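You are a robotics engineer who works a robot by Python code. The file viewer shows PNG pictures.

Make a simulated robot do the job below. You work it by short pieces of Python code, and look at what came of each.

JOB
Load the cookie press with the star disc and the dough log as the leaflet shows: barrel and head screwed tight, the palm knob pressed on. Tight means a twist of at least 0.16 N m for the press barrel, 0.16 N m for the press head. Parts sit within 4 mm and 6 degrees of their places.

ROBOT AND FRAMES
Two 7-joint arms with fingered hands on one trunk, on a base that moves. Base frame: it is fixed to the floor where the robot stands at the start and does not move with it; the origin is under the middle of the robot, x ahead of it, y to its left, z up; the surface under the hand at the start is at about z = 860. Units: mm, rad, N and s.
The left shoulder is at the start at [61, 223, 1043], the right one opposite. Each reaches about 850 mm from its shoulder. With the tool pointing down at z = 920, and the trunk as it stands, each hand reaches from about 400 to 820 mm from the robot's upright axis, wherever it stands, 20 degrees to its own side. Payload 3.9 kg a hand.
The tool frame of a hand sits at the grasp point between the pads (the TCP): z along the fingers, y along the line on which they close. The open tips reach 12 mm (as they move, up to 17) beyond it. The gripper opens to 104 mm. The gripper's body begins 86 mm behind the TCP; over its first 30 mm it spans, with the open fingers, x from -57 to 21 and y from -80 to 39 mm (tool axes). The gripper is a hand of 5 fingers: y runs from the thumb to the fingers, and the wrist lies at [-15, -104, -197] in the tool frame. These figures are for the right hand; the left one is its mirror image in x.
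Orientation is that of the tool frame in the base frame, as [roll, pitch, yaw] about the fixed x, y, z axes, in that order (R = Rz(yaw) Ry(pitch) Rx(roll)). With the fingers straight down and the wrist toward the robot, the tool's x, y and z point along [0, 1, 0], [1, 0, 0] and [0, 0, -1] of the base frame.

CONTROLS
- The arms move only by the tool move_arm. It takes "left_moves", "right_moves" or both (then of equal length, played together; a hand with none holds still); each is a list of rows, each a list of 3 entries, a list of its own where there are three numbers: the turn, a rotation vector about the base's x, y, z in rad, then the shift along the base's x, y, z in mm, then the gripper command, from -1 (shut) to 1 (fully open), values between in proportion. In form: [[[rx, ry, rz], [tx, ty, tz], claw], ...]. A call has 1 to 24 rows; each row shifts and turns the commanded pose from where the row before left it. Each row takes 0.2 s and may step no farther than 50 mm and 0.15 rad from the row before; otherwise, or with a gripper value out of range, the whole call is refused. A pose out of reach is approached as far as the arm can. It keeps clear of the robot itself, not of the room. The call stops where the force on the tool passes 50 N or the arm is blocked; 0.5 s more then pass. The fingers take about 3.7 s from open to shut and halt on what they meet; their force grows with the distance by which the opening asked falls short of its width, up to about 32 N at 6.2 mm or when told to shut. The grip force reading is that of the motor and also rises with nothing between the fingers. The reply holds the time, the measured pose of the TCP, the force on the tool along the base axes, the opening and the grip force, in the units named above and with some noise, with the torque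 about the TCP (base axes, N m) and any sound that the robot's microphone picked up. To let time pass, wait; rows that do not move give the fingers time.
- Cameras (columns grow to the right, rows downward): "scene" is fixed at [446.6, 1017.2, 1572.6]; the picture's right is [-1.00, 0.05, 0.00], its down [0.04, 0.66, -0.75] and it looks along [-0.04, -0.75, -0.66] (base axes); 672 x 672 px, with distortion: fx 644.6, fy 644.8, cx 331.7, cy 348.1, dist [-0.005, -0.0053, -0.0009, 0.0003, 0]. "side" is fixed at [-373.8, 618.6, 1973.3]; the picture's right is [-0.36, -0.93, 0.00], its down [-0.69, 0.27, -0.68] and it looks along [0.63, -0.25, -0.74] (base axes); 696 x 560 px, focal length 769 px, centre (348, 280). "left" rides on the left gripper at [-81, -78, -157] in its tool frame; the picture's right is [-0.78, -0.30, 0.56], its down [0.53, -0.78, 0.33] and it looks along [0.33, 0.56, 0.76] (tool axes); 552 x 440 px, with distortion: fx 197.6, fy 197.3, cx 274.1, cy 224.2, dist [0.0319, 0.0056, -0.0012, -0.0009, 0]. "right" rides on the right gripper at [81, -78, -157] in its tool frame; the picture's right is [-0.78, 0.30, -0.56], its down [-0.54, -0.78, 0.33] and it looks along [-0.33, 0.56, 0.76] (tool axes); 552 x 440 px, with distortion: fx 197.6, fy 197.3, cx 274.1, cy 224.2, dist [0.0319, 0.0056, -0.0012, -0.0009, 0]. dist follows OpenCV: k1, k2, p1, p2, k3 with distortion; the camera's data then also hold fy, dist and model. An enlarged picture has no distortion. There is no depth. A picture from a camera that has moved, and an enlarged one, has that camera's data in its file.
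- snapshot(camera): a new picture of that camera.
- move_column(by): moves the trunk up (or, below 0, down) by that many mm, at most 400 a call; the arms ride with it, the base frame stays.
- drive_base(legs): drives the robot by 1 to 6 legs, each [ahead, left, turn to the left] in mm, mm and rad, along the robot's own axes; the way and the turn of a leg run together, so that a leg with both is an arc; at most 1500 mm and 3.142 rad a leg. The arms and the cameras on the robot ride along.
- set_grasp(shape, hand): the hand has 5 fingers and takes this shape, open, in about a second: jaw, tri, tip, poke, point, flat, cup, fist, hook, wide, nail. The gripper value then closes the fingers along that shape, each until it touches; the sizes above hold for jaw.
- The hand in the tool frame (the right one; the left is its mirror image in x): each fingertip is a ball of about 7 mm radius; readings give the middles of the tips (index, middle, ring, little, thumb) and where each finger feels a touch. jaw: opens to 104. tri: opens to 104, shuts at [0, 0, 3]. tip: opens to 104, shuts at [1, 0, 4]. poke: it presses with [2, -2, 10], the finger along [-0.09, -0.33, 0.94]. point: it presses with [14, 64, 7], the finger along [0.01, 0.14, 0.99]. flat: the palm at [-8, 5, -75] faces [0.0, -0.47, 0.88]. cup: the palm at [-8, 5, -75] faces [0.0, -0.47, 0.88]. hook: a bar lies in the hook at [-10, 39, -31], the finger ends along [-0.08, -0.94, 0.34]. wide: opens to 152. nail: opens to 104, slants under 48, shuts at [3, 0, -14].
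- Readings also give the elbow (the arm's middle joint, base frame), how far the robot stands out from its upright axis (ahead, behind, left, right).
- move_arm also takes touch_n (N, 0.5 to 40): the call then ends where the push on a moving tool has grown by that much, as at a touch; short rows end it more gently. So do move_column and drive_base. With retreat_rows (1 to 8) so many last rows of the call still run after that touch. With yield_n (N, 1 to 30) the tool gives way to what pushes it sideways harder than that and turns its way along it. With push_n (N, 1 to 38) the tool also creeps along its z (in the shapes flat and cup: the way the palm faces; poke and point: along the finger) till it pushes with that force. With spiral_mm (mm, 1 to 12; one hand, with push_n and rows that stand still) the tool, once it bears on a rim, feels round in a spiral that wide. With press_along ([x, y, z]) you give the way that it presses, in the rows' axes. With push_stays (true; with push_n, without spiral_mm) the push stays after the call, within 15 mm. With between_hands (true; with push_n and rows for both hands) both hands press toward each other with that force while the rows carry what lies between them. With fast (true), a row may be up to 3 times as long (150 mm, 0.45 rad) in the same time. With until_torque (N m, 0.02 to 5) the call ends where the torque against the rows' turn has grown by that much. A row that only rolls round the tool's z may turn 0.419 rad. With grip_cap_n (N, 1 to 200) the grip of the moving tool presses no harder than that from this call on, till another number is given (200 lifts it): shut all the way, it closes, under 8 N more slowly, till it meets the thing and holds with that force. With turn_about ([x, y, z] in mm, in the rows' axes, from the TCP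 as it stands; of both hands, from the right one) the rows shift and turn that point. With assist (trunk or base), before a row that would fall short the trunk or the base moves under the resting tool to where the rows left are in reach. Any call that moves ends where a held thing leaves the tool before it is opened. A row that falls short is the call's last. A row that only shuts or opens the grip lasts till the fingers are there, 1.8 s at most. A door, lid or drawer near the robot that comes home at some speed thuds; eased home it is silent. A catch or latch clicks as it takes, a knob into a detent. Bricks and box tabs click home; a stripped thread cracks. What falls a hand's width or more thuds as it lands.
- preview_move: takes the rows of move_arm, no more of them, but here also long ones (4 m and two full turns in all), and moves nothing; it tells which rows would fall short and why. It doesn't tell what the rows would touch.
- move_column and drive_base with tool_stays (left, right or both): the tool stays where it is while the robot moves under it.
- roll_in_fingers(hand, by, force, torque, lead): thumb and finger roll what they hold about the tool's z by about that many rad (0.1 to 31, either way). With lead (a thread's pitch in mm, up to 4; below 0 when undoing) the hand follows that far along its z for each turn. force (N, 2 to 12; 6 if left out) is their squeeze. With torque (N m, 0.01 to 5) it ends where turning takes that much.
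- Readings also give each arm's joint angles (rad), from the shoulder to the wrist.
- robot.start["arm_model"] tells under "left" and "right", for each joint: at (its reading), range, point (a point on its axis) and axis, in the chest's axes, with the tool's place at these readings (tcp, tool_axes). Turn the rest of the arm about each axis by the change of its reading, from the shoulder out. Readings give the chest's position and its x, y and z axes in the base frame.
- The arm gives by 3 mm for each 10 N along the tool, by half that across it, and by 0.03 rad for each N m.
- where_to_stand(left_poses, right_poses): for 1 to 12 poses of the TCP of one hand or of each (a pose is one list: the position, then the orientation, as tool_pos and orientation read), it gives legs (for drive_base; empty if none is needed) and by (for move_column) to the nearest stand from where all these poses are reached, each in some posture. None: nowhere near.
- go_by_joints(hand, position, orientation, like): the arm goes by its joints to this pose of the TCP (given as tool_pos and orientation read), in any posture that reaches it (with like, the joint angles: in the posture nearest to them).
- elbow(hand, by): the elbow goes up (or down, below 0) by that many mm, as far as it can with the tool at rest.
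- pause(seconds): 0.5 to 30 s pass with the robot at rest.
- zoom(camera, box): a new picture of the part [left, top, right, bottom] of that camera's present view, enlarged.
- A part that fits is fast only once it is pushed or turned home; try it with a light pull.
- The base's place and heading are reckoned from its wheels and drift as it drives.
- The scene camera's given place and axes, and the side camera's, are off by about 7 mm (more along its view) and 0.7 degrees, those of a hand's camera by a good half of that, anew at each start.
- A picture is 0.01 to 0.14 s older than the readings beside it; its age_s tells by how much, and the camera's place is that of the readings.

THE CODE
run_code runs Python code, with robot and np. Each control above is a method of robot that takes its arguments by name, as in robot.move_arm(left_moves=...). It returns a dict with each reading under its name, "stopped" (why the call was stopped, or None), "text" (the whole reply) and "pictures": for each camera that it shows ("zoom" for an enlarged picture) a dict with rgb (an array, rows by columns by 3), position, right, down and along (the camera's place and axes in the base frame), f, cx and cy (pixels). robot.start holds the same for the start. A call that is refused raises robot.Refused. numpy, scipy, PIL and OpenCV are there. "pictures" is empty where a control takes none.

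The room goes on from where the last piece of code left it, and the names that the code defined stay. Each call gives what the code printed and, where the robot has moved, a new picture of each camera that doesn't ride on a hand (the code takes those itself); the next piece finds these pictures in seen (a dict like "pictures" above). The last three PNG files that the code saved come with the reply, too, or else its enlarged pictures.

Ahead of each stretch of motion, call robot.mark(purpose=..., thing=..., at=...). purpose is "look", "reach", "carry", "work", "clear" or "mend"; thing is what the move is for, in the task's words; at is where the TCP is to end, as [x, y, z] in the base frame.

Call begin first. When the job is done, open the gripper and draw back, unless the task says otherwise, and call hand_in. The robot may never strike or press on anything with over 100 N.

Request:
begin()

```text
The code runs in /workdir/runs/start0.
t: 0.0
left_tool_pos: [390.0, 378.5, 1103.7]
left_orientation: [3.14, -0.003, 1.571]
left_wrist_force: [0.1, 0.4, -0.6]
left_ft_torque: [-0.03, 0.02, 0.01]
left_gripper_width: 103.7
left_finger_force: 0.1
left_shape: jaw
left_fingertips: [[-6.5, 58.1, 2.8], [11.6, 59.1, 3.9], [27.9, 59.5, -0.5], [43.0, 56.6, -18.8], [-0.4, -58.9, 1.8]]
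left_joint angles: [1.724, 1.255, -0.525, 1.977, 1.539, -2.012, 0.609]
left_elbow: [173.0, 531.9, 1054.5]
right_tool_pos: [564.0, -63.0, 1190.1]
right_orientation: [-3.14, 0.001, 1.57]
right_wrist_force: [0.1, -0.4, 0.3]
right_ft_torque: [-0.02, 0.01, -0.01]
right_gripper_width: 103.5
right_finger_force: 0.1
right_shape: jaw
right_fingertips: [[6.4, 57.9, 2.3], [-10.3, 58.8, 4.2], [-27.8, 59.4, 0.2], [-43.0, 57.5, -19.0], [0.1, -59.4, 2.4]]
right_joint angles: [2.351, 0.286, -1.36, 1.18, -1.686, 1.738, -2.262]
right_elbow: [322.1, -293.6, 1226.4]
trunk travel left (down, up): [-168.0, 224.0]
robot x, y, heading: [0.8, 1.3, 0.001]
stands out: [640.0, 426.0, 608.0, 370.0]
chest position: [23.3, 2.1, 1048.9]
chest axes: [[0.9839, -0.0003, -0.179], [0.0, 1.0, -0.0016], [0.179, 0.0016, 0.9839]]
at 0 s; pictures: scene, side
```

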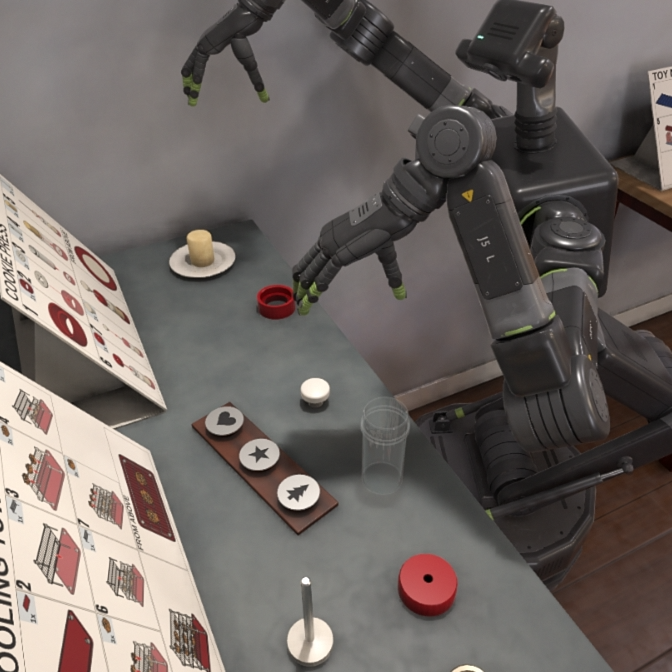

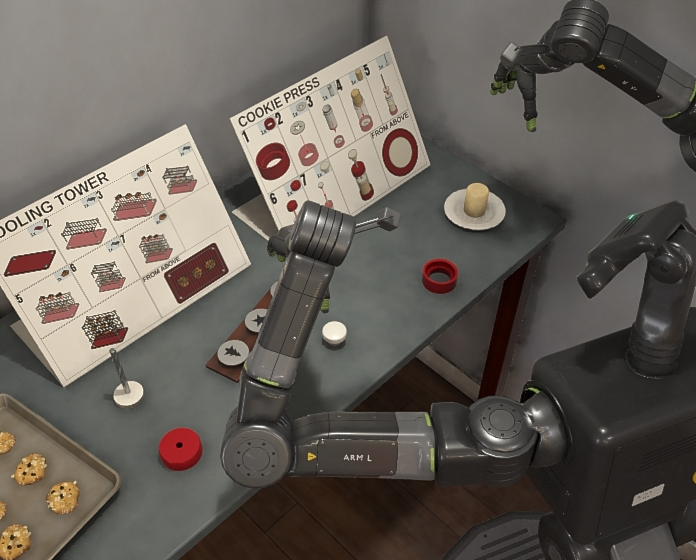

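```python
from PIL import Image
import cv2, json
def save(p,name,scale=1):
    im=Image.fromarray(np.asarray(p['rgb']).astype(np.uint8))
    if scale!=1: im=im.resize((int(im.width*scale),int(im.height*scale)),Image.LANCZOS)
    im.save(name)
print(robot.start.keys())
print(robot.start['arm_model'])
z1=robot.zoom(camera='side',box=[225,30,435,240])
print(z1['text'])
p=z1['pictures']['zoom']; print({k:(v if k!='rgb' else v.shape) for k,v in p.items()})
save(p,'a.png')
z2=robot.zoom(camera='side',box=[245,85,355,195]);save(z2['pictures']['zoom'],'b.png')
z3=robot.zoom(camera='side',box=[315,50,425,160]);save(z3['pictures']['zoom'],'c.png')
```

```text
dict_keys(['stopped', 'text', 't', 'left_tool_pos', 'left_orientation', 'left_wrist_force', 'left_ft_torque', 'left_gripper_width', 'left_finger_force', 'left_shape', 'left_fingertips', 'left_joint angles', 'left_elbow', 'right_tool_pos', 'right_orientation', 'right_wrist_force', 'right_ft_torque', 'right_gripper_width', 'right_finger_force', 'right_shape', 'right_fingertips', 'right_joint angles', 'right_elbow', 'trunk travel left (down, up)', 'robot x, y, heading', 'stands out', 'chest position', 'chest axes', 'pictures', 'arm_model'])
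{'left': {'at': [1.72456, 1.25454, -0.52517, 1.97711, 1.53938, -2.01236, 0.60842], 'range': [[-1.15192, 2.96706], [-0.40143, 2.56563], [-2.56563, 2.56563], [0.03491, 2.51327], [-2.86234, 2.86234], [-2.00713, 2.00713], [-3.00197, 3.00197]], 'point': [[38.1, 151.9, 0.6], [38.1, 221.4, 0.7], [68.3, 314.8, 5.6], [145.4, 529.6, 35.6], [171.9, 495.5, 124.4], [210.6, 388.5, 295.7], [251.1, 388.7, 258.5]], 'axis': [[0.0003, -1.0, -0.0016], [-0.1548, -0.0016, 0.9879], [-0.307, -0.9504, -0.0496], [0.8901, -0.2683, -0.3685], [-0.1881, 0.5202, -0.8331], [-0.387, -0.8189, -0.4239], [-0.7357, -0.0029, 0.6773]], 'slides': [False, False, False, False, False, False, False], 'tcp': [348.9, 374.3, 120.5], 'tool_axes': [[-0.0002, 1.0, 0.0041], [0.9837, -0.0005, 0.18], [0.18, 0.0041, -0.9837]]}, 'right': {'at': [2.35113, 0.28693, -1.35891, 1.17949, -1.68651, 1.738, -2.26264], 'range': [[-1.15192, 2.96706], [-0.40143, 2.56563], [-2.56563, 2.56563], [0.03491, 2.51327], [-2.86234, 2.86234], [-2.00713, 2.00713], [-3.00197, 3.00197]], 'point': [[38.2, -155.2, 0.2], [38.2, -224.7, 0.0], [105.1, -252.6, 66.4], [262.2, -298.9, 228.2], [303.8, -238.0, 293.9], [366.2, -82.1, 412.6], [406.7, -82.0, 375.3]], 'axis': [[0.0003, -1.0, -0.0016], [0.7047, 0.0013, -0.7095], [0.6806, -0.2839, 0.6754], [-0.7311, -0.2029, 0.6514], [0.3038, 0.758, 0.5771], [-0.5225, 0.6391, -0.5644], [0.735, 0.0021, -0.678]], 'slides': [False, False, False, False, False, False, False], 'tcp': [504.3, -66.6, 237.3], 'tool_axes': [[-0.0006, 1.0, 0.0025], [0.9839, 0.0001, 0.179], [0.179, 0.0025, -0.9838]]}}
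2.67 times; it has an f, cx and cy of its own
{'position': array([-373.8,  618.6, 1973.3]), 'right': array([-0.3637, -0.9315,  0.    ]), 'down': array([-0.6871,  0.2683, -0.6753]), 'along': array([ 0.629 , -0.2456, -0.7376]), 'f': 2051.4, 'cx': 396.0, 'cy': 666.7, 'age_s': 0.044, 'rgb': (560, 696, 3)}
at 0 s; pictures: a.png, b.png, c.png
```

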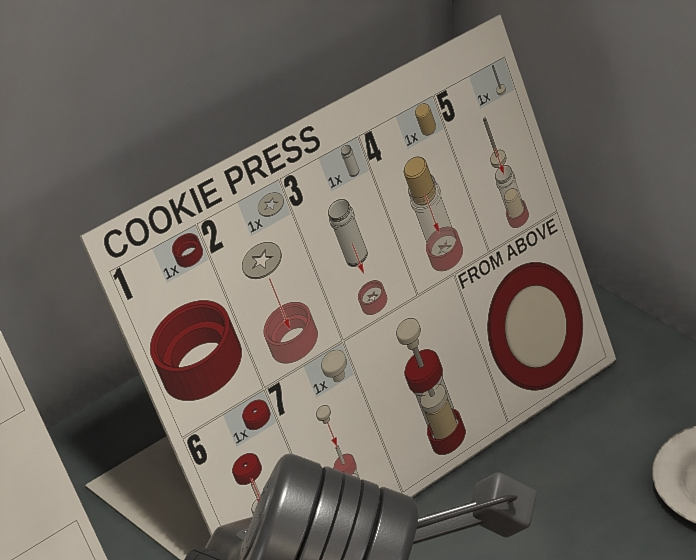

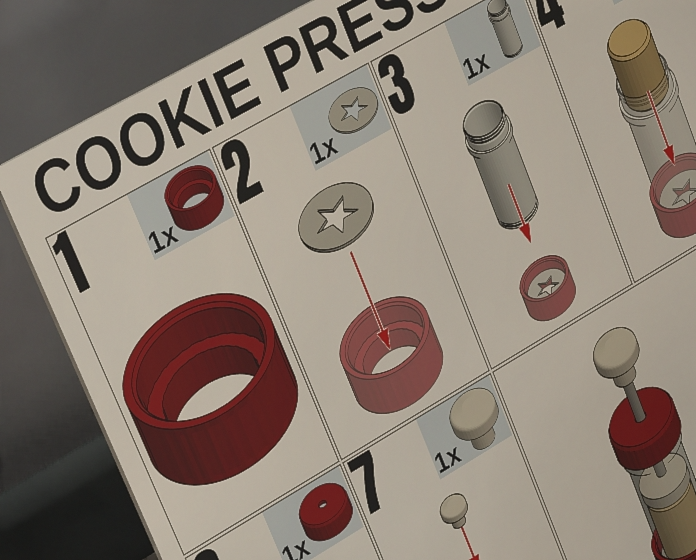

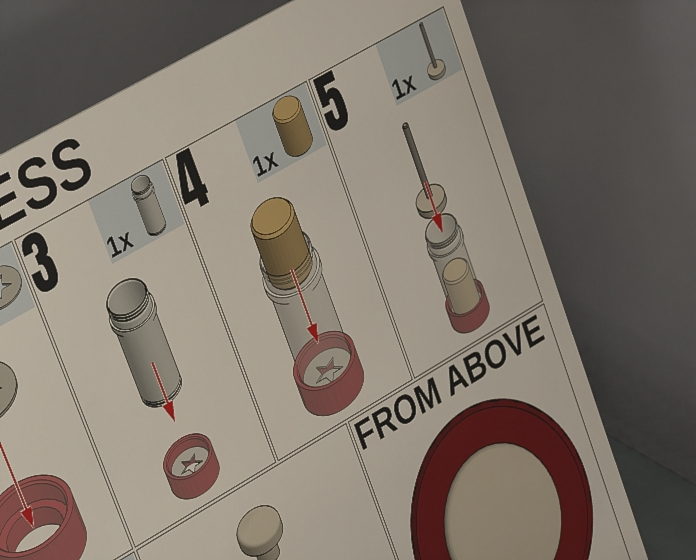

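```python
Z={}
def zm(cam,cx,cy,half,name):
    r=robot.zoom(camera=cam,box=[cx-half,cy-half,cx+half,cy+half])
    p=r['pictures']['zoom']; Z[name]=p; save(p,name+'.png'); return p
zm('scene',277,300,56,'ring_sc')
zm('scene',384,445,60,'barrel_sc')
zm('scene',262,458,70,'disc_sc')
for k,p in Z.items(): print(k,{kk:(v if kk!='rgb' else v.shape) for kk,v in p.items()})
```

```text
ring_sc {'position': array([ 446.6, 1017.2, 1572.6]), 'right': array([-0.9986,  0.053 ,  0.    ]), 'down': array([ 0.035 ,  0.6594, -0.7509]), 'along': array([-0.0398, -0.7499, -0.6604]), 'f': 3865.4, 'cx': 663.9, 'cy': 624.1, 'age_s': 0.022, 'rgb': (672, 672, 3)}
barrel_sc {'position': array([ 446.6, 1017.2, 1572.6]), 'right': array([-0.9986,  0.053 ,  0.    ]), 'down': array([ 0.035 ,  0.6594, -0.7509]), 'along': array([-0.0398, -0.7499, -0.6604]), 'f': 3605.1, 'cx': 43.3, 'cy': -206.4, 'age_s': 0.022, 'rgb': (672, 672, 3)}
disc_sc {'position': array([ 446.6, 1017.2, 1572.6]), 'right': array([-0.9986,  0.053 ,  0.    ]), 'down': array([ 0.035 ,  0.6594, -0.7509]), 'along': array([-0.0398, -0.7499, -0.6604]), 'f': 3086.7, 'cx': 670.1, 'cy': -191.0, 'age_s': 0.022, 'rgb': (672, 672, 3)}
at 0 s; pictures: ring_sc.png, barrel_sc.png, disc_sc.png
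```

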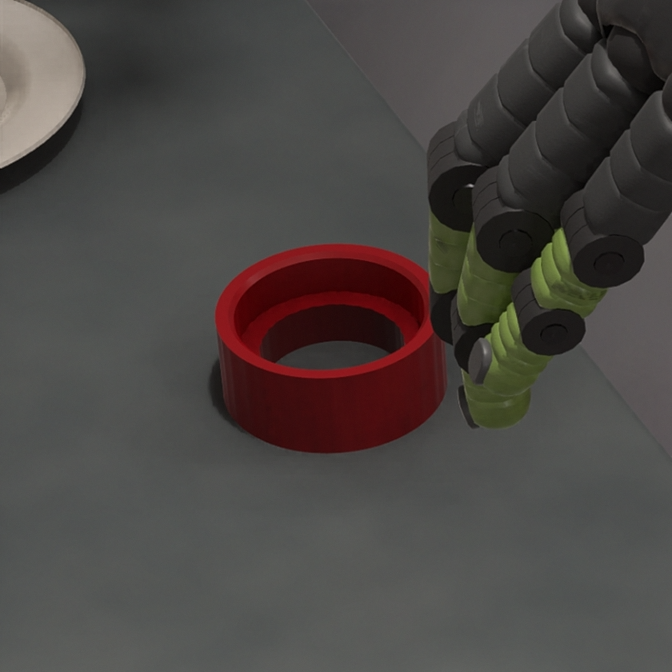

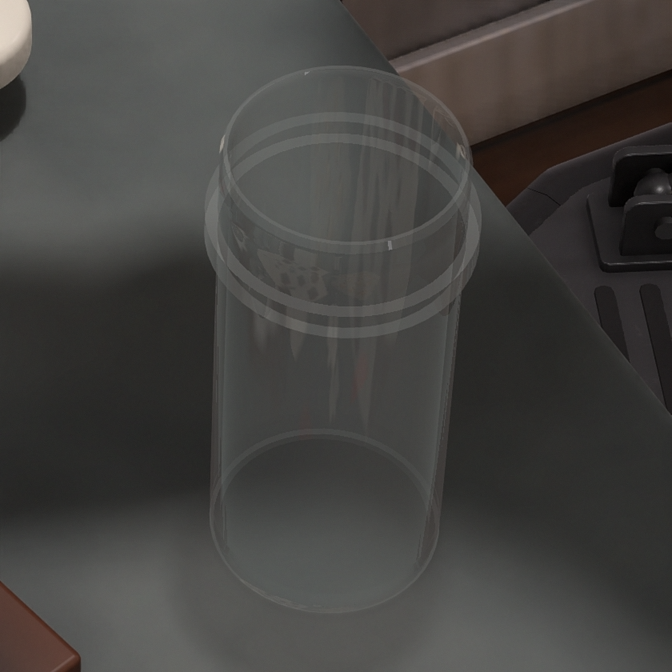

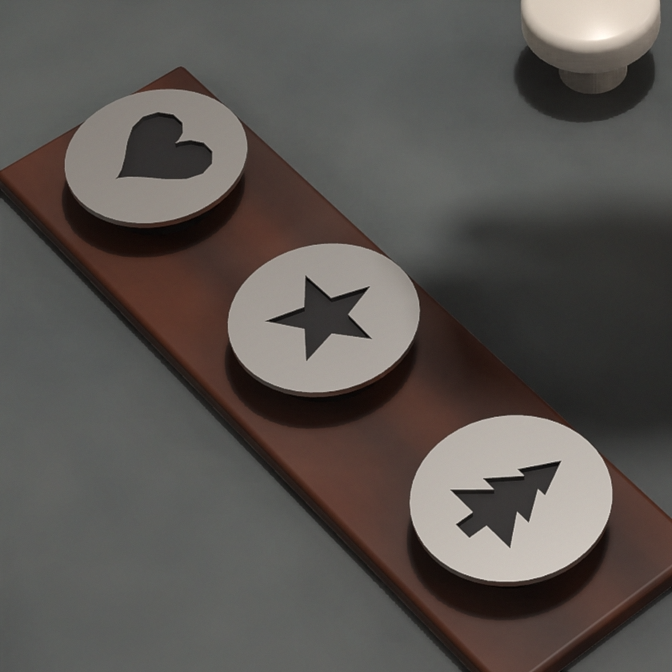

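```python
zm('scene',202,252,56,'dough_sc')
zm('scene',310,616,56,'plunger_sc')
zm('scene',428,585,56,'head_sc')
```

```text
at 0 s; pictures: dough_sc.png, plunger_sc.png, head_sc.png
```

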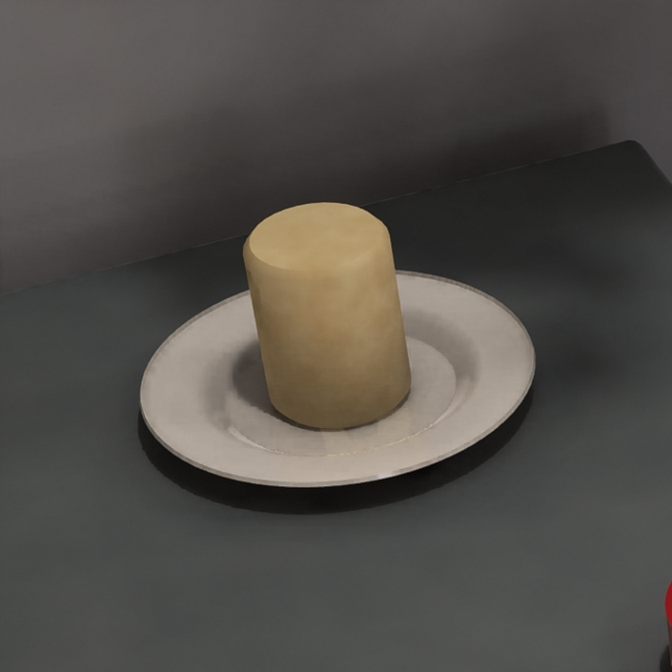

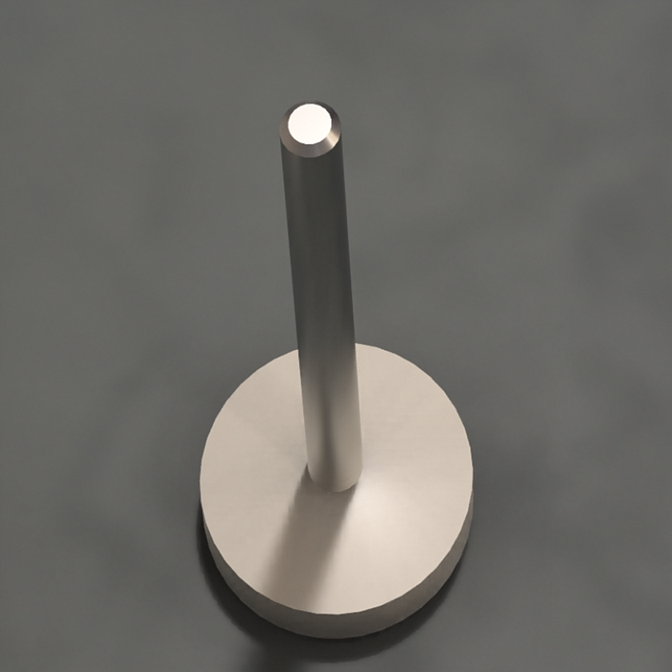

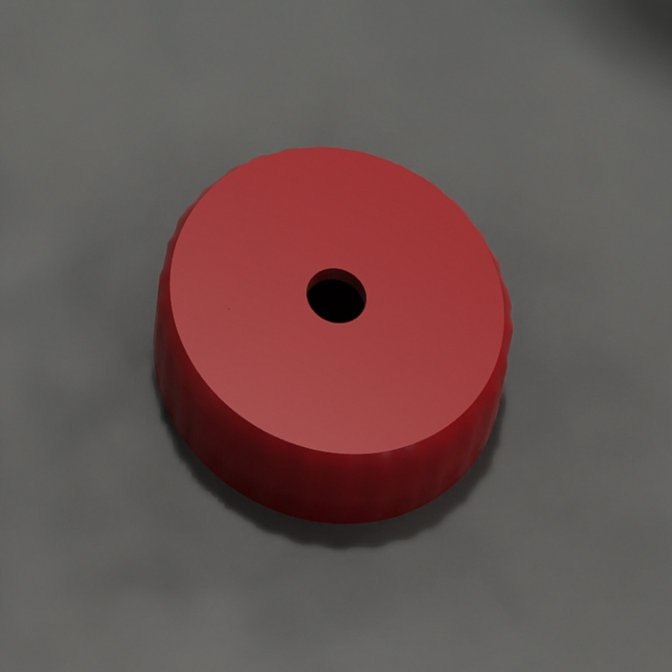

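```python
zm('scene',315,392,56,'knob_sc')
zm('side',334,334,46,'knob_sd')
zm('side',440,275,46,'ring_sd')
```

```text
at 0 s; pictures: knob_sc.png, knob_sd.png, ring_sd.png
```

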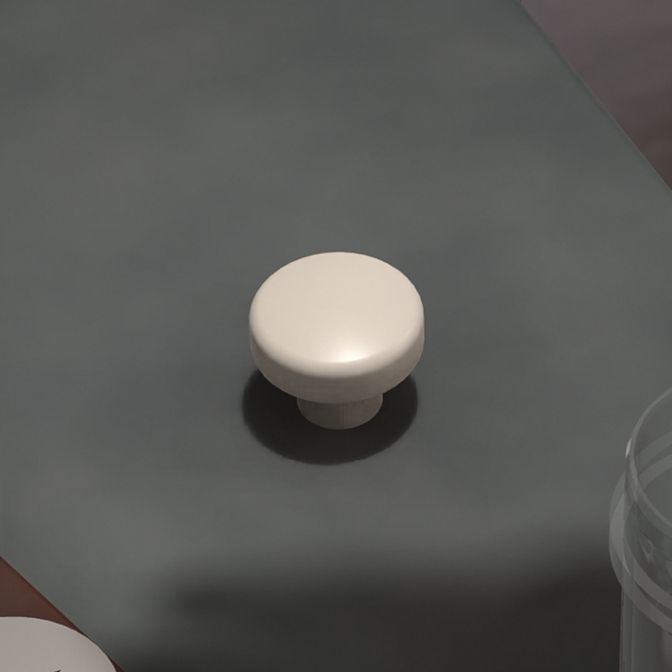

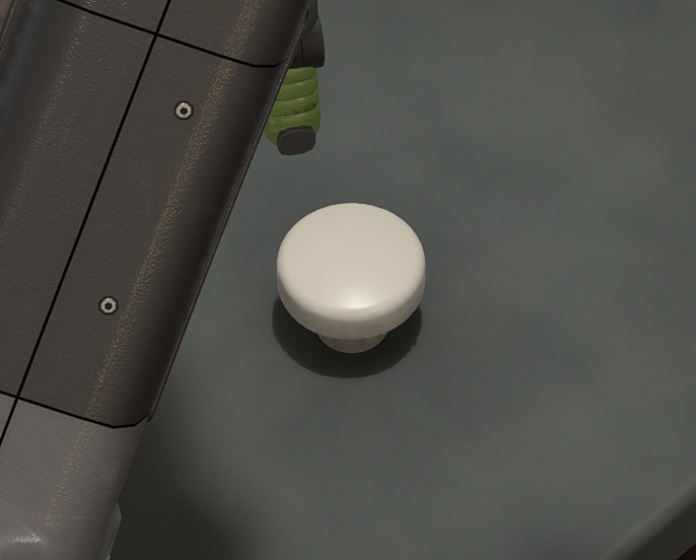

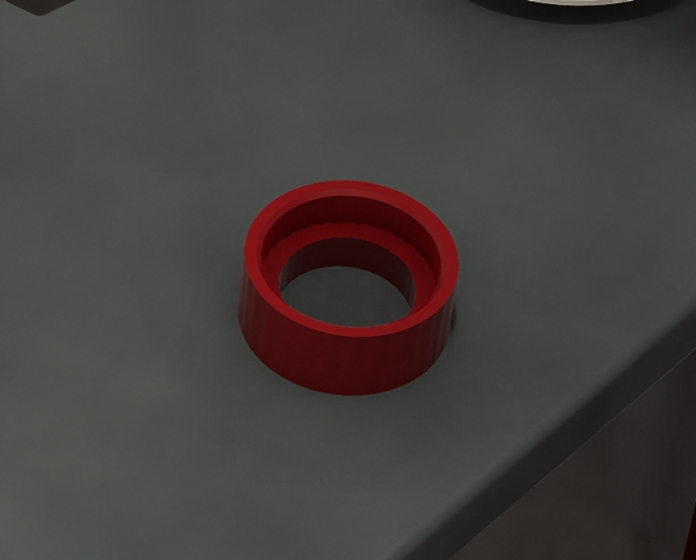

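```python
zm('side',476,204,46,'dough_sd')
zm('side',124,380,46,'plunger_sd')
zm('side',180,449,46,'head_sd')
```

```text
at 0 s; pictures: dough_sd.png, plunger_sd.png, head_sd.png
```

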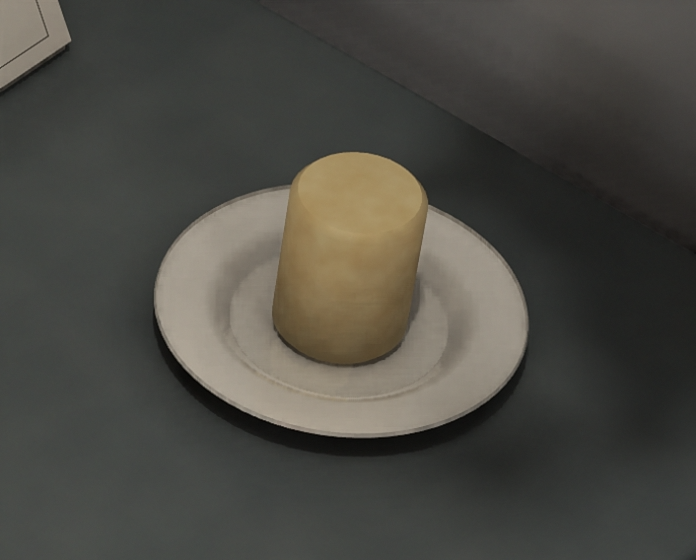

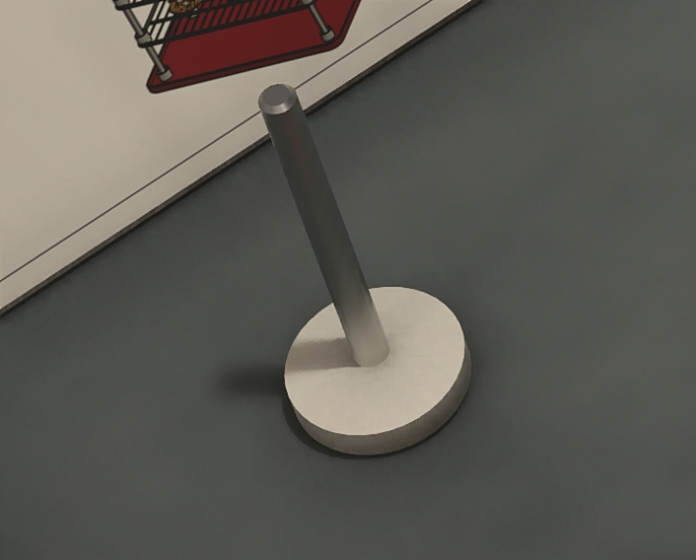

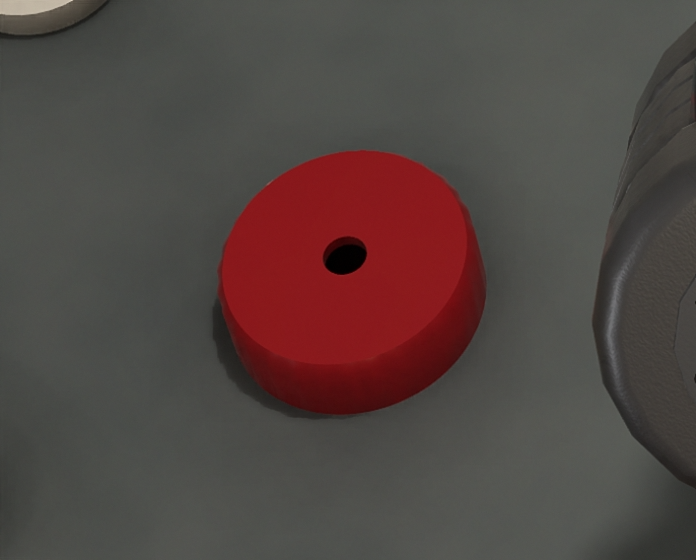

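```python
zm('side',245,340,46,'disc_sd')
zm('side',355,175,40,'leaf_end')
zm('side',300,385,60,'barrel_sd')
```

```text
at 0 s; pictures: disc_sd.png, leaf_end.png, barrel_sd.png
```

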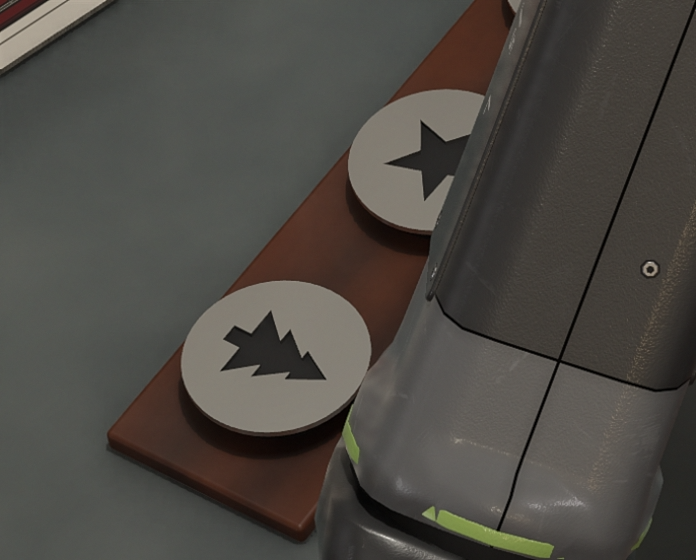

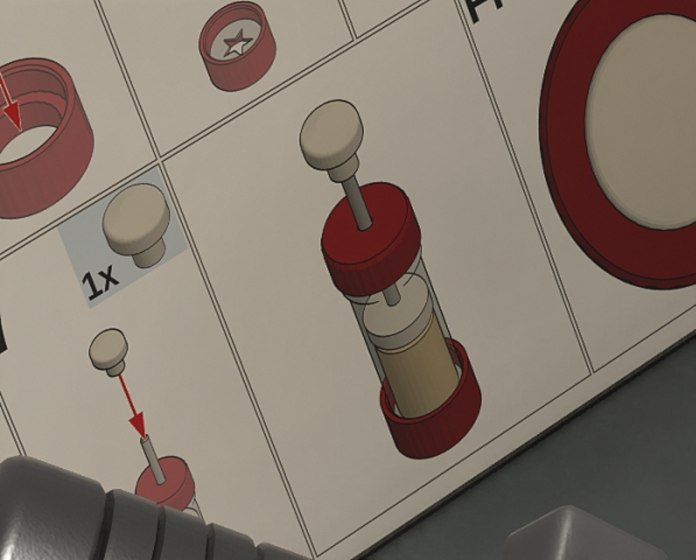

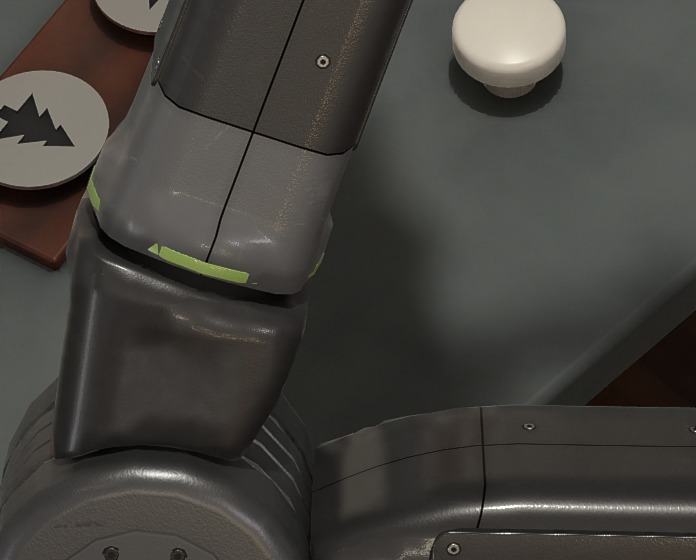

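```python
from scipy.spatial.transform import Rotation as Rot
from scipy.optimize import least_squares
np.set_printoptions(precision=3,suppress=True,linewidth=160)
def ray(p,u,v):
    d=np.array(p['along'])+np.array(p['right'])*(u-p['cx'])/p['f']+np.array(p['down'])*(v-p['cy'])/p.get('fy',p['f'])
    return np.array(p['position'],float),d/np.linalg.norm(d)
def tri(obs):
    A=np.zeros((3,3));b=np.zeros(3);rs=[]
    for p,u,v in obs:
        o,d=ray(p,u,v);M=np.eye(3)-np.outer(d,d);A+=M;b+=M@o;rs.append((o,M))
    X=np.linalg.solve(A,b)
    return X,[np.linalg.norm(M@(X-o)) for o,M in rs]
def onz(p,u,v,z):
    o,d=ray(p,u,v);return o+d*(z-o[2])/d[2]
print('ring',tri([(Z['ring_sc'],331,311),(Z['ring_sd'],352,258)]))
print('knob',tri([(Z['knob_sc'],337,308),(Z['knob_sd'],351,256)]))
print('dough',tri([(Z['dough_sc'],317,237),(Z['dough_sd'],360,193)]))
print('rodtop',tri([(Z['plunger_sc'],310,124),(Z['plunger_sd'],277,95)]))
print('piston',tri([(Z['plunger_sc'],336,478),(Z['plunger_sd'],375,361)]))
print('head',tri([(Z['head_sc'],336.5,295.5),(Z['head_sd'],345,255)]))
print('star',tri([(Z['disc_sc'],267,321),(Z['disc_sd'],421,120)]))
print('tree',tri([(Z['disc_sc'],561,461),(Z['disc_sd'],326,380)]))
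S0={}
for h in ['left','right']:
    r=robot.snapshot(camera=h);S0[h]=r['pictures'][h];save(S0[h],h+'.png',1.5)
    print(r['text']); print({kk:(v if kk!='rgb' else v.shape) for kk,v in S0[h].items()})
```

```text
ring (array([499.722,  87.902, 889.304]), [np.float64(6.157661741607315), np.float64(6.157661741607468)])
knob (array([437.338, 329.398, 894.466]), [np.float64(4.222449960369647), np.float64(4.222449960369617)])
dough (array([648.093, -66.266, 925.472]), [np.float64(7.625013566376546), np.float64(7.625013566376622)])
rodtop (array([455.538, 697.821, 995.418]), [np.float64(1.1855334184248556), np.float64(1.1855334184251713)])
piston (array([454.659, 698.801, 873.01 ]), [np.float64(2.192067448788849), np.float64(2.192067448788764)])
head (array([316.848, 640.194, 884.866]), [np.float64(2.512796903896754), np.float64(2.5127969038968008)])
star (array([533.44 , 445.678, 884.463]), [np.float64(3.6738703135347635), np.float64(3.673870313534818)])
tree (array([450.706, 499.131, 883.994]), [np.float64(2.9948129849650074), np.float64(2.994812984964937)])
taken
{'position': array([ 311.9,  296.3, 1259.4]), 'right': array([-0.295, -0.776, -0.558]), 'down': array([-0.777,  0.534, -0.332]), 'along': array([ 0.556,  0.336, -0.761]), 'f': 197.6, 'cx': 274.1, 'cy': 224.2, 'fy': 197.3, 'dist': array([ 0.032,  0.006, -0.001, -0.001,  0.   ]), 'model': 'radial', 'age_s': 0.039, 'rgb': (440, 552, 3)}
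taken
{'position': array([ 485. ,   19.1, 1347.2]), 'right': array([ 0.296, -0.775,  0.557]), 'down': array([-0.778, -0.535, -0.33 ]), 'along': array([ 0.554, -0.336, -0.762]), 'f': 197.6, 'cx': 274.1, 'cy': 224.2, 'fy': 197.3, 'dist': array([ 0.032,  0.006, -0.001, -0.001,  0.   ]), 'model': 'radial', 'age_s': 0.028, 'rgb': (440, 552, 3)}
at 0 s; pictures: left.png, right.png
```

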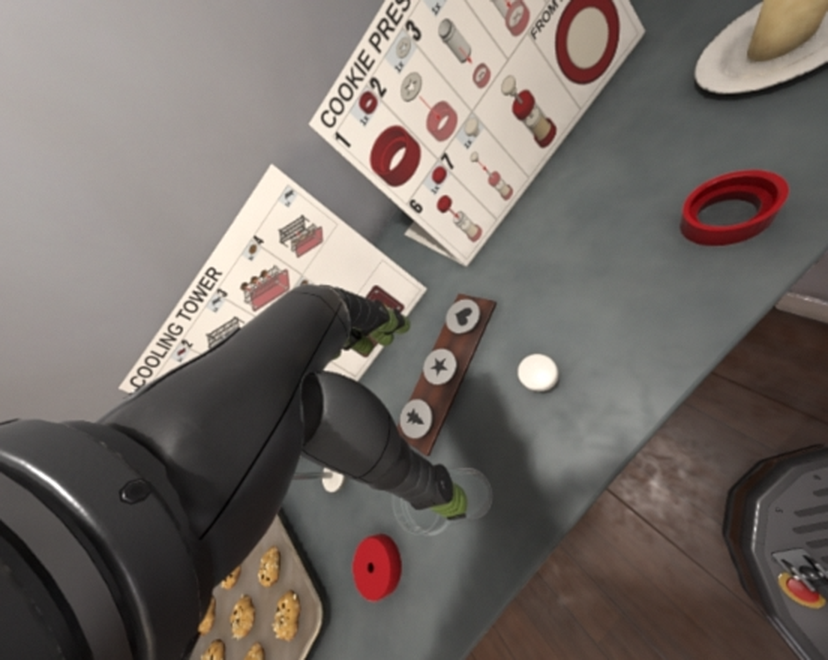

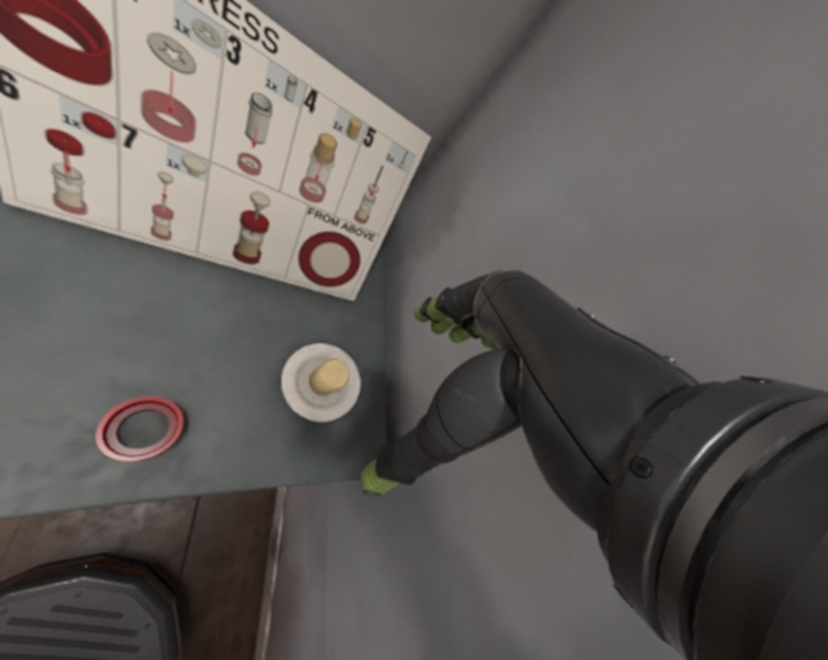

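```python
zm('left',296,245,50,'disc_L0')
zm('left',358,248,37,'knob_L0')
zm('left',490,138,45,'ring_L0')
```

```text
at 0 s; pictures: disc_L0.png, knob_L0.png, ring_L0.png
```

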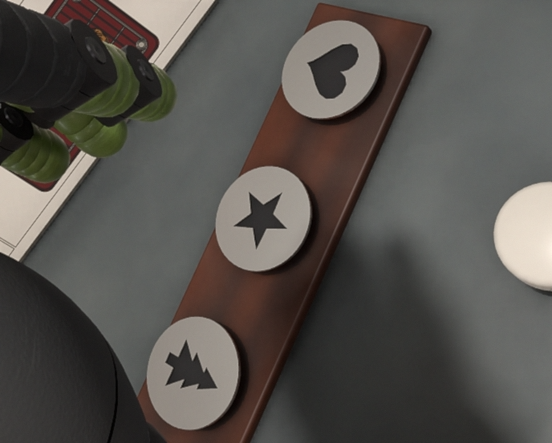

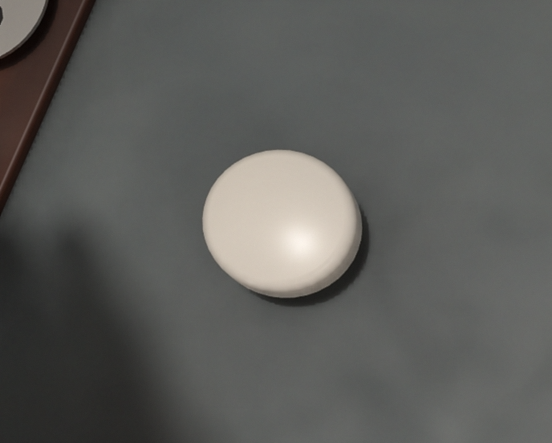

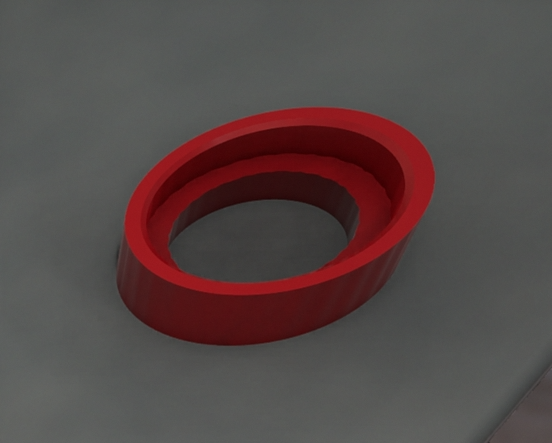

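```python
zm('left',251,378,37,'head_L0')
zm('left',295,333,40,'barrel_L0')
zm('left',215,318,37,'plunger_L0')
```

```text
at 0 s; pictures: head_L0.png, barrel_L0.png, plunger_L0.png
```

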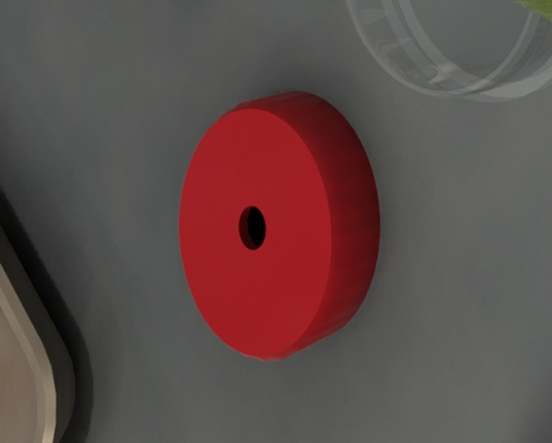

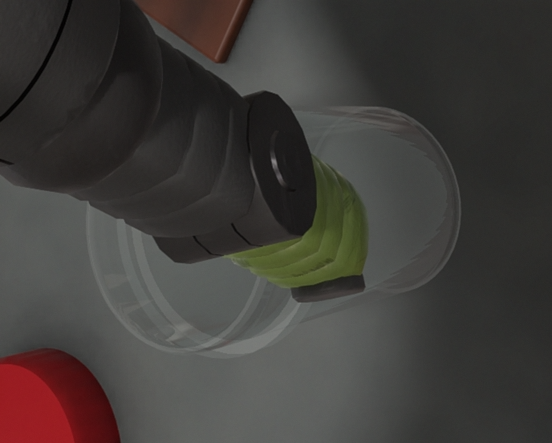

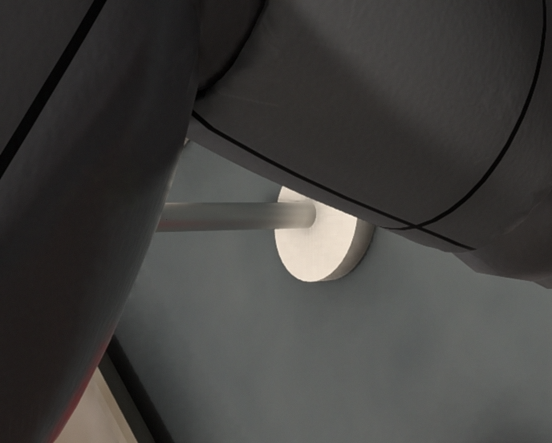

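```python
zm('right',94,286,37,'ring_R0')
zm('right',214,254,37,'dough_R0')
zm('right',100,120,80,'leaf_R0')
```

```text
at 0 s; pictures: ring_R0.png, dough_R0.png, leaf_R0.png
```

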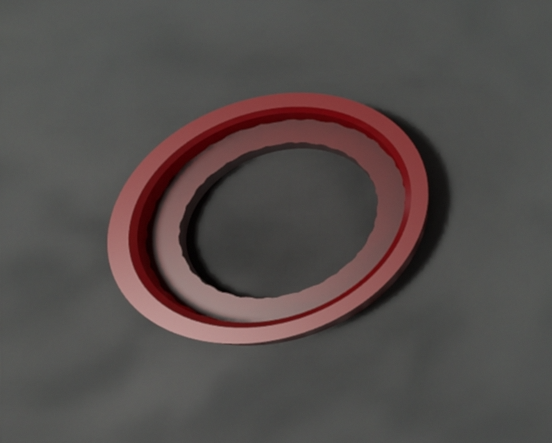

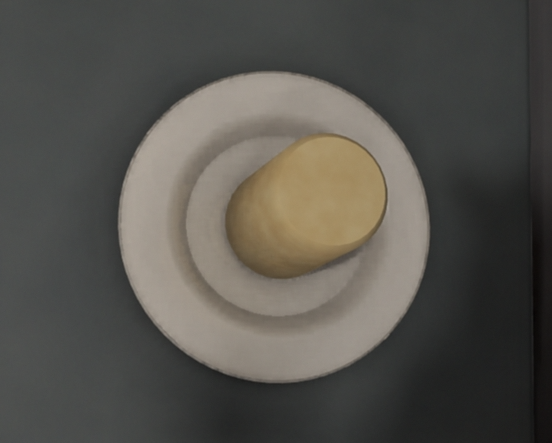

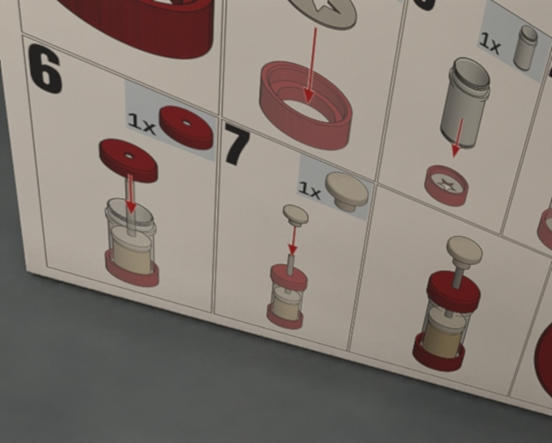

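```python
from scipy import ndimage as ndi
def camR(p):
    R=np.stack([p['right'],p['down'],p['along']],1).astype(float)
    U,_,Vt=np.linalg.svd(R);return U@Vt
def camname(p):
    pos=np.array(p['position'])
    if np.linalg.norm(pos-[446.6,1017.2,1572.6])<1: return 'scene'
    if np.linalg.norm(pos-[-373.8,618.6,1973.3])<1: return 'side'
    return p['cam']
for k,p in Z.items():
    if k.endswith('L0'): p['cam']='left'
    elif k.endswith('R0'): p['cam']='right'
    else: p['cam']=camname(p)
def zm(cam,cx,cy,half,name,sv=True):
    r=robot.zoom(camera=cam,box=[int(round(cx-half)),int(round(cy-half)),int(round(cx+half)),int(round(cy+half))])
    p=r['pictures']['zoom']; p['cam']=cam; Z[name]=p
    if sv: save(p,name+'.png')
    return p
CAL={c:np.zeros(6) for c in ['scene','side','left','right']}
def pose(p,cal=None):
    c=(cal or CAL)[p['cam']];R=camR(p)
    return np.array(p['position'],float)+R@c[:3],R@Rot.from_rotvec(c[3:]).as_matrix()
def proj(p,X,cal=None):
    o,R=pose(p,cal);Y=(np.atleast_2d(X)-o)@R
    x=Y[:,0]/Y[:,2];y=Y[:,1]/Y[:,2]
    if 'dist' in p:
        k1,k2,p1,p2,k3=p['dist'];r2=x*x+y*y;s=1+k1*r2+k2*r2*r2
        x,y=x*s+2*p1*x*y+p2*(r2+2*x*x),y*s+p1*(r2+2*y*y)+2*p2*x*y
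    return np.stack([p['cx']+p['f']*x,p['cy']+p.get('fy',p['f'])*y],1)
def rays(p,uv,cal=None):
    o,R=pose(p,cal);uv=np.atleast_2d(np.array(uv,float))
    if 'dist' in p:
        K=np.array([[p['f'],0,p['cx']],[0,p['fy'],p['cy']],[0,0,1]]);xy=cv2.undistortPoints(uv.reshape(-1,1,2),K,np.array(p['dist'],float)).reshape(-1,2)
    else: xy=(uv-[p['cx'],p['cy']])/p['f']
    return o,np.c_[xy,np.ones(len(xy))]@R.T
def onz(p,uv,z,cal=None):
    o,d=rays(p,uv,cal);return o+d*((z-o[2])/d[:,2])[:,None]
def tri(obs):
    A=np.zeros((3,3));b=np.zeros(3);rs=[]
    for p,u,v in obs:
        if isinstance(p,str):p=Z[p]
        o,d=rays(p,[u,v]);d=d[0]/np.linalg.norm(d[0]);M=np.eye(3)-np.outer(d,d);A+=M;b+=M@o;rs.append((o,M))
    X=np.linalg.solve(A,b)
    return X,np.array([np.linalg.norm(M@(X-o)) for o,M in rs])
def circ(c,z,r,a=None):
    if a is None:a=np.linspace(0,2*np.pi,73)[:-1]
    return np.c_[c[0]+r*np.cos(a),c[1]+r*np.sin(a),np.full(len(a),z)]
def fitcirc(P):
    A=np.c_[2*P[:,:2],np.ones(len(P))];s=np.linalg.lstsq(A,(P[:,:2]**2).sum(1),rcond=None)[0]
    return s[:2],np.sqrt(s[2]+s[:2]@s[:2])
def snap_edges(p,uv,nrm,w=4,thr=2.0,sig=0.8):
    im=np.asarray(p['rgb']).astype(float);im=ndi.gaussian_filter(im,(sig,sig,0))
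    ts=np.arange(-w-1,w+1.01,0.25);out=[]
    for q,n in zip(uv,nrm):
        if not(w+2<q[0]<im.shape[1]-w-3 and w+2<q[1]<im.shape[0]-w-3):continue
        t=np.array([-n[1],n[0]]);prof=0
        for s in(-2,-1,0,1,2):
            pts=q+ts[:,None]*n+s*t
            prof=prof+np.stack([ndi.map_coordinates(im[...,c],[pts[:,1],pts[:,0]],order=1) for c in range(3)],1)/5
        g=np.linalg.norm(prof[8:]-prof[:-8],axis=1)/2;i=np.argmax(g)
        if g[i]>thr and 0<i<len(g)-1: out.append(q+ts[4+i]*n)
    return np.array(out)
def edge_from_seed(name,seed,z,arc=False,w=4,thr=2.0,n=72):
    p=Z[name];P=onz(p,seed,z);c,r=fitcirc(P)
    if arc:
        an=np.unwrap(np.arctan2(P[:,1]-c[1],P[:,0]-c[0]));a=np.linspace(an[0],an[-1],n//2)
    else:a=np.linspace(0,2*np.pi,n+1)[:-1]
    for it in range(3):
        uv=proj(p,circ(c,z,r,a));t=proj(p,circ(c,z,r,a+1e-3))-uv;t/=np.linalg.norm(t,axis=1)[:,None]
        E=snap_edges(p,uv,np.c_[t[:,1],-t[:,0]],w if it==0 else 2,thr)
        P=onz(p,E,z)
        s=least_squares(lambda x:cres(p,E,x[:2],z,x[2]),[*c,r],loss='cauchy',f_scale=0.5);c,r=s.x[:2],s.x[2]
    res=cres(p,E,c,z,r);E=E[np.abs(res)<1.2]
    return E,c,r
def cres(p,E,c,z,r,cal=None):
    def f(uv):
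        P=onz(p,uv,z,cal);return np.linalg.norm(P[:,:2]-c,axis=1)-r
    n=len(E);F=f(np.r_[E,E+[.1,0],E+[0,.1]]);f0=F[:n]
    g=np.hypot(F[n:2*n]-f0,F[2*n:]-f0)/.1
    return f0/g
EO={}
def addc(cn,name,seed,z,**k):
    E,c,r=edge_from_seed(name,seed,z,**k);EO[(cn,name)]=E;print(cn,name,len(E),c,round(r,2))
addc('ring_top','ring_sc',[(216,315),(330,244),(330,378),(420,268),(260,364)],889)
addc('ring_top','ring_sd',[(245,255),(345,180),(459,262),(360,337)],889)
addc('ring_top','ring_L0',[(125,228),(325,107),(435,175),(240,295),(350,272)],889)
addc('ring_top','ring_R0',[(108,243),(305,92),(428,195),(235,343),(350,310)],889)
addc('ring_bot','ring_sc',[(228,410),(270,441),(335,453),(400,440),(440,408)],862,arc=True)
addc('ring_bot','ring_sd',[(242,332),(290,381),(355,395),(420,376),(448,340)],862,arc=True)
addc('ring_bot','ring_L0',[(120,295),(160,334),(230,346),(320,329),(385,282)],862,arc=True)
addc('ring_ledge','ring_sc',[(262,352),(285,317),(332,305),(380,314),(404,340)],876,arc=True)
addc('ring_ledge','ring_sd',[(280,280),(300,250),(345,238),(395,253),(417,285)],876,arc=True)
addc('ring_ledge','ring_L0',[(168,240),(205,193),(285,171),(335,181),(360,212)],876,arc=True)
addc('ring_ledge','ring_R0',[(179,235),(300,143),(378,205),(255,298)],876)
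addc('head_top','head_sc',[(170,282),(320,147),(504,318),(355,454),(230,408)],885)
addc('head_top','head_sd',[(223,275),(365,151),(468,238),(325,365)],885)
addc('head_top','head_L0',[(180,228),(250,108),(331,235),(262,357)],885)
addc('head_hole','head_sc',[(307,293),(334,268),(366,298),(339,323)],885)
addc('head_hole','head_sd',[(323,258),(348,236),(367,252),(342,274)],885)
addc('head_hole','head_L0',[(239,227),(252,206),(266,229),(253,250)],885)
addc('star','disc_sc',[(228,325),(330,243),(420,311),(318,392)],884,w=2)
addc('star','disc_sd',[(480,94),(440,89),(375,115),(348,165),(370,212),(425,231)],884,arc=True,w=2)
addc('star','disc_L0',[(216,222),(270,166),(311,212),(257,271)],884,w=2)
addc('tree','disc_sc',[(410,500),(515,415),(612,495),(508,581)],884,w=2)
addc('tree','disc_sd',[(181,362),(285,280),(371,350),(268,432)],884,w=2)
addc('tree','disc_L0',[(147,378),(198,317),(239,368),(188,429)],884,w=2)
addc('heart','disc_sc',[(65,165),(165,89),(247,148),(145,223)],884,w=2)
addc('heart','disc_L0',[(282,78),(342,20),(380,58),(320,119)],884,w=2)
addc('piston','plunger_sc',[(200,478),(280,354),(390,353),(473,478),(336,614)],873)
addc('piston','plunger_sd',[(285,375),(395,287),(465,345),(355,435)],873)
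addc('piston','plunger_L0',[(281,190),(275,228),(290,272),(312,282),(345,258),(356,222)],873,arc=True)
addc('rodtop','plunger_sc',[(288,124),(310,103),(332,124),(310,145)],995,w=2)
addc('rodtop','plunger_sd',[(264,96),(279,85),(290,93),(275,105)],995,w=2,thr=1)
addc('plate','dough_sc',[(245,292),(165,345),(140,398),(200,468),(310,487),(460,450),(535,360),(490,293),(400,270)],872,arc=True)
addc('plate','dough_sd',[(288,185),(195,225),(154,300),(220,400),(355,438),(480,405),(529,322),(495,243),(432,204)],872,arc=True)
addc('plate','dough_R0',[(118,225),(272,71),(430,228),(278,383)],872)
```

```text
ring_top ring_sc 56 [497.142  95.324] 33.06
ring_top ring_sd 72 [507.328  82.84 ] 33.95
ring_top ring_L0 72 [495.954  79.19 ] 33.76
ring_top ring_R0 72 [505.915  81.839] 33.96
ring_bot ring_sc 36 [496.761  95.6  ] 33.6
ring_bot ring_sd 36 [506.637  83.256] 33.82
ring_bot ring_L0 36 [495.671  79.439] 33.82
ring_ledge ring_sc 36 [496.427  96.562] 21.49
ring_ledge ring_sd 36 [506.77   83.229] 21.66
ring_ledge ring_L0 36 [495.356  79.744] 21.65
ring_ledge ring_R0 72 [505.848  81.819] 21.66
head_top head_sc 65 [315.812 642.597] 31.86
head_top head_sd 68 [318.676 638.402] 31.93
head_top head_L0 69 [311.648 634.479] 31.94
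head_hole head_sc 72 [315.78  642.592] 5.68
head_hole head_sd 72 [318.732 638.388] 5.66
head_hole head_L0 72 [311.646 634.527] 5.62
star disc_sc 72 [515.235 448.169] 27.16
star disc_sd 36 [521.114 442.264] 27.53
star disc_L0 72 [511.633 436.843] 27.32
tree disc_sc 72 [462.857 513.04 ] 27.22
tree disc_sd 72 [467.602 508.098] 27.46
tree disc_L0 72 [459.021 502.759] 27.38
heart disc_sc 72 [567.341 383.56 ] 27.08
heart disc_L0 72 [564.137 371.116] 27.29
piston plunger_sc 68 [453.475 700.158] 24.76
piston plunger_sd 68 [457.013 697.28 ] 24.86
piston plunger_L0 33 [448.918 692.57 ] 24.75
rodtop plunger_sc 72 [454.98  698.632] 3.49
rodtop plunger_sd 64 [457.308 697.423] 3.55
plate dough_sc 29 [642.842 -57.612] 63.67
plate dough_sd 28 [659.273 -73.595] 65.37
plate dough_R0 69 [655.738 -72.38 ] 64.49
at 0 s; pictures: none, as the robot has not moved
```

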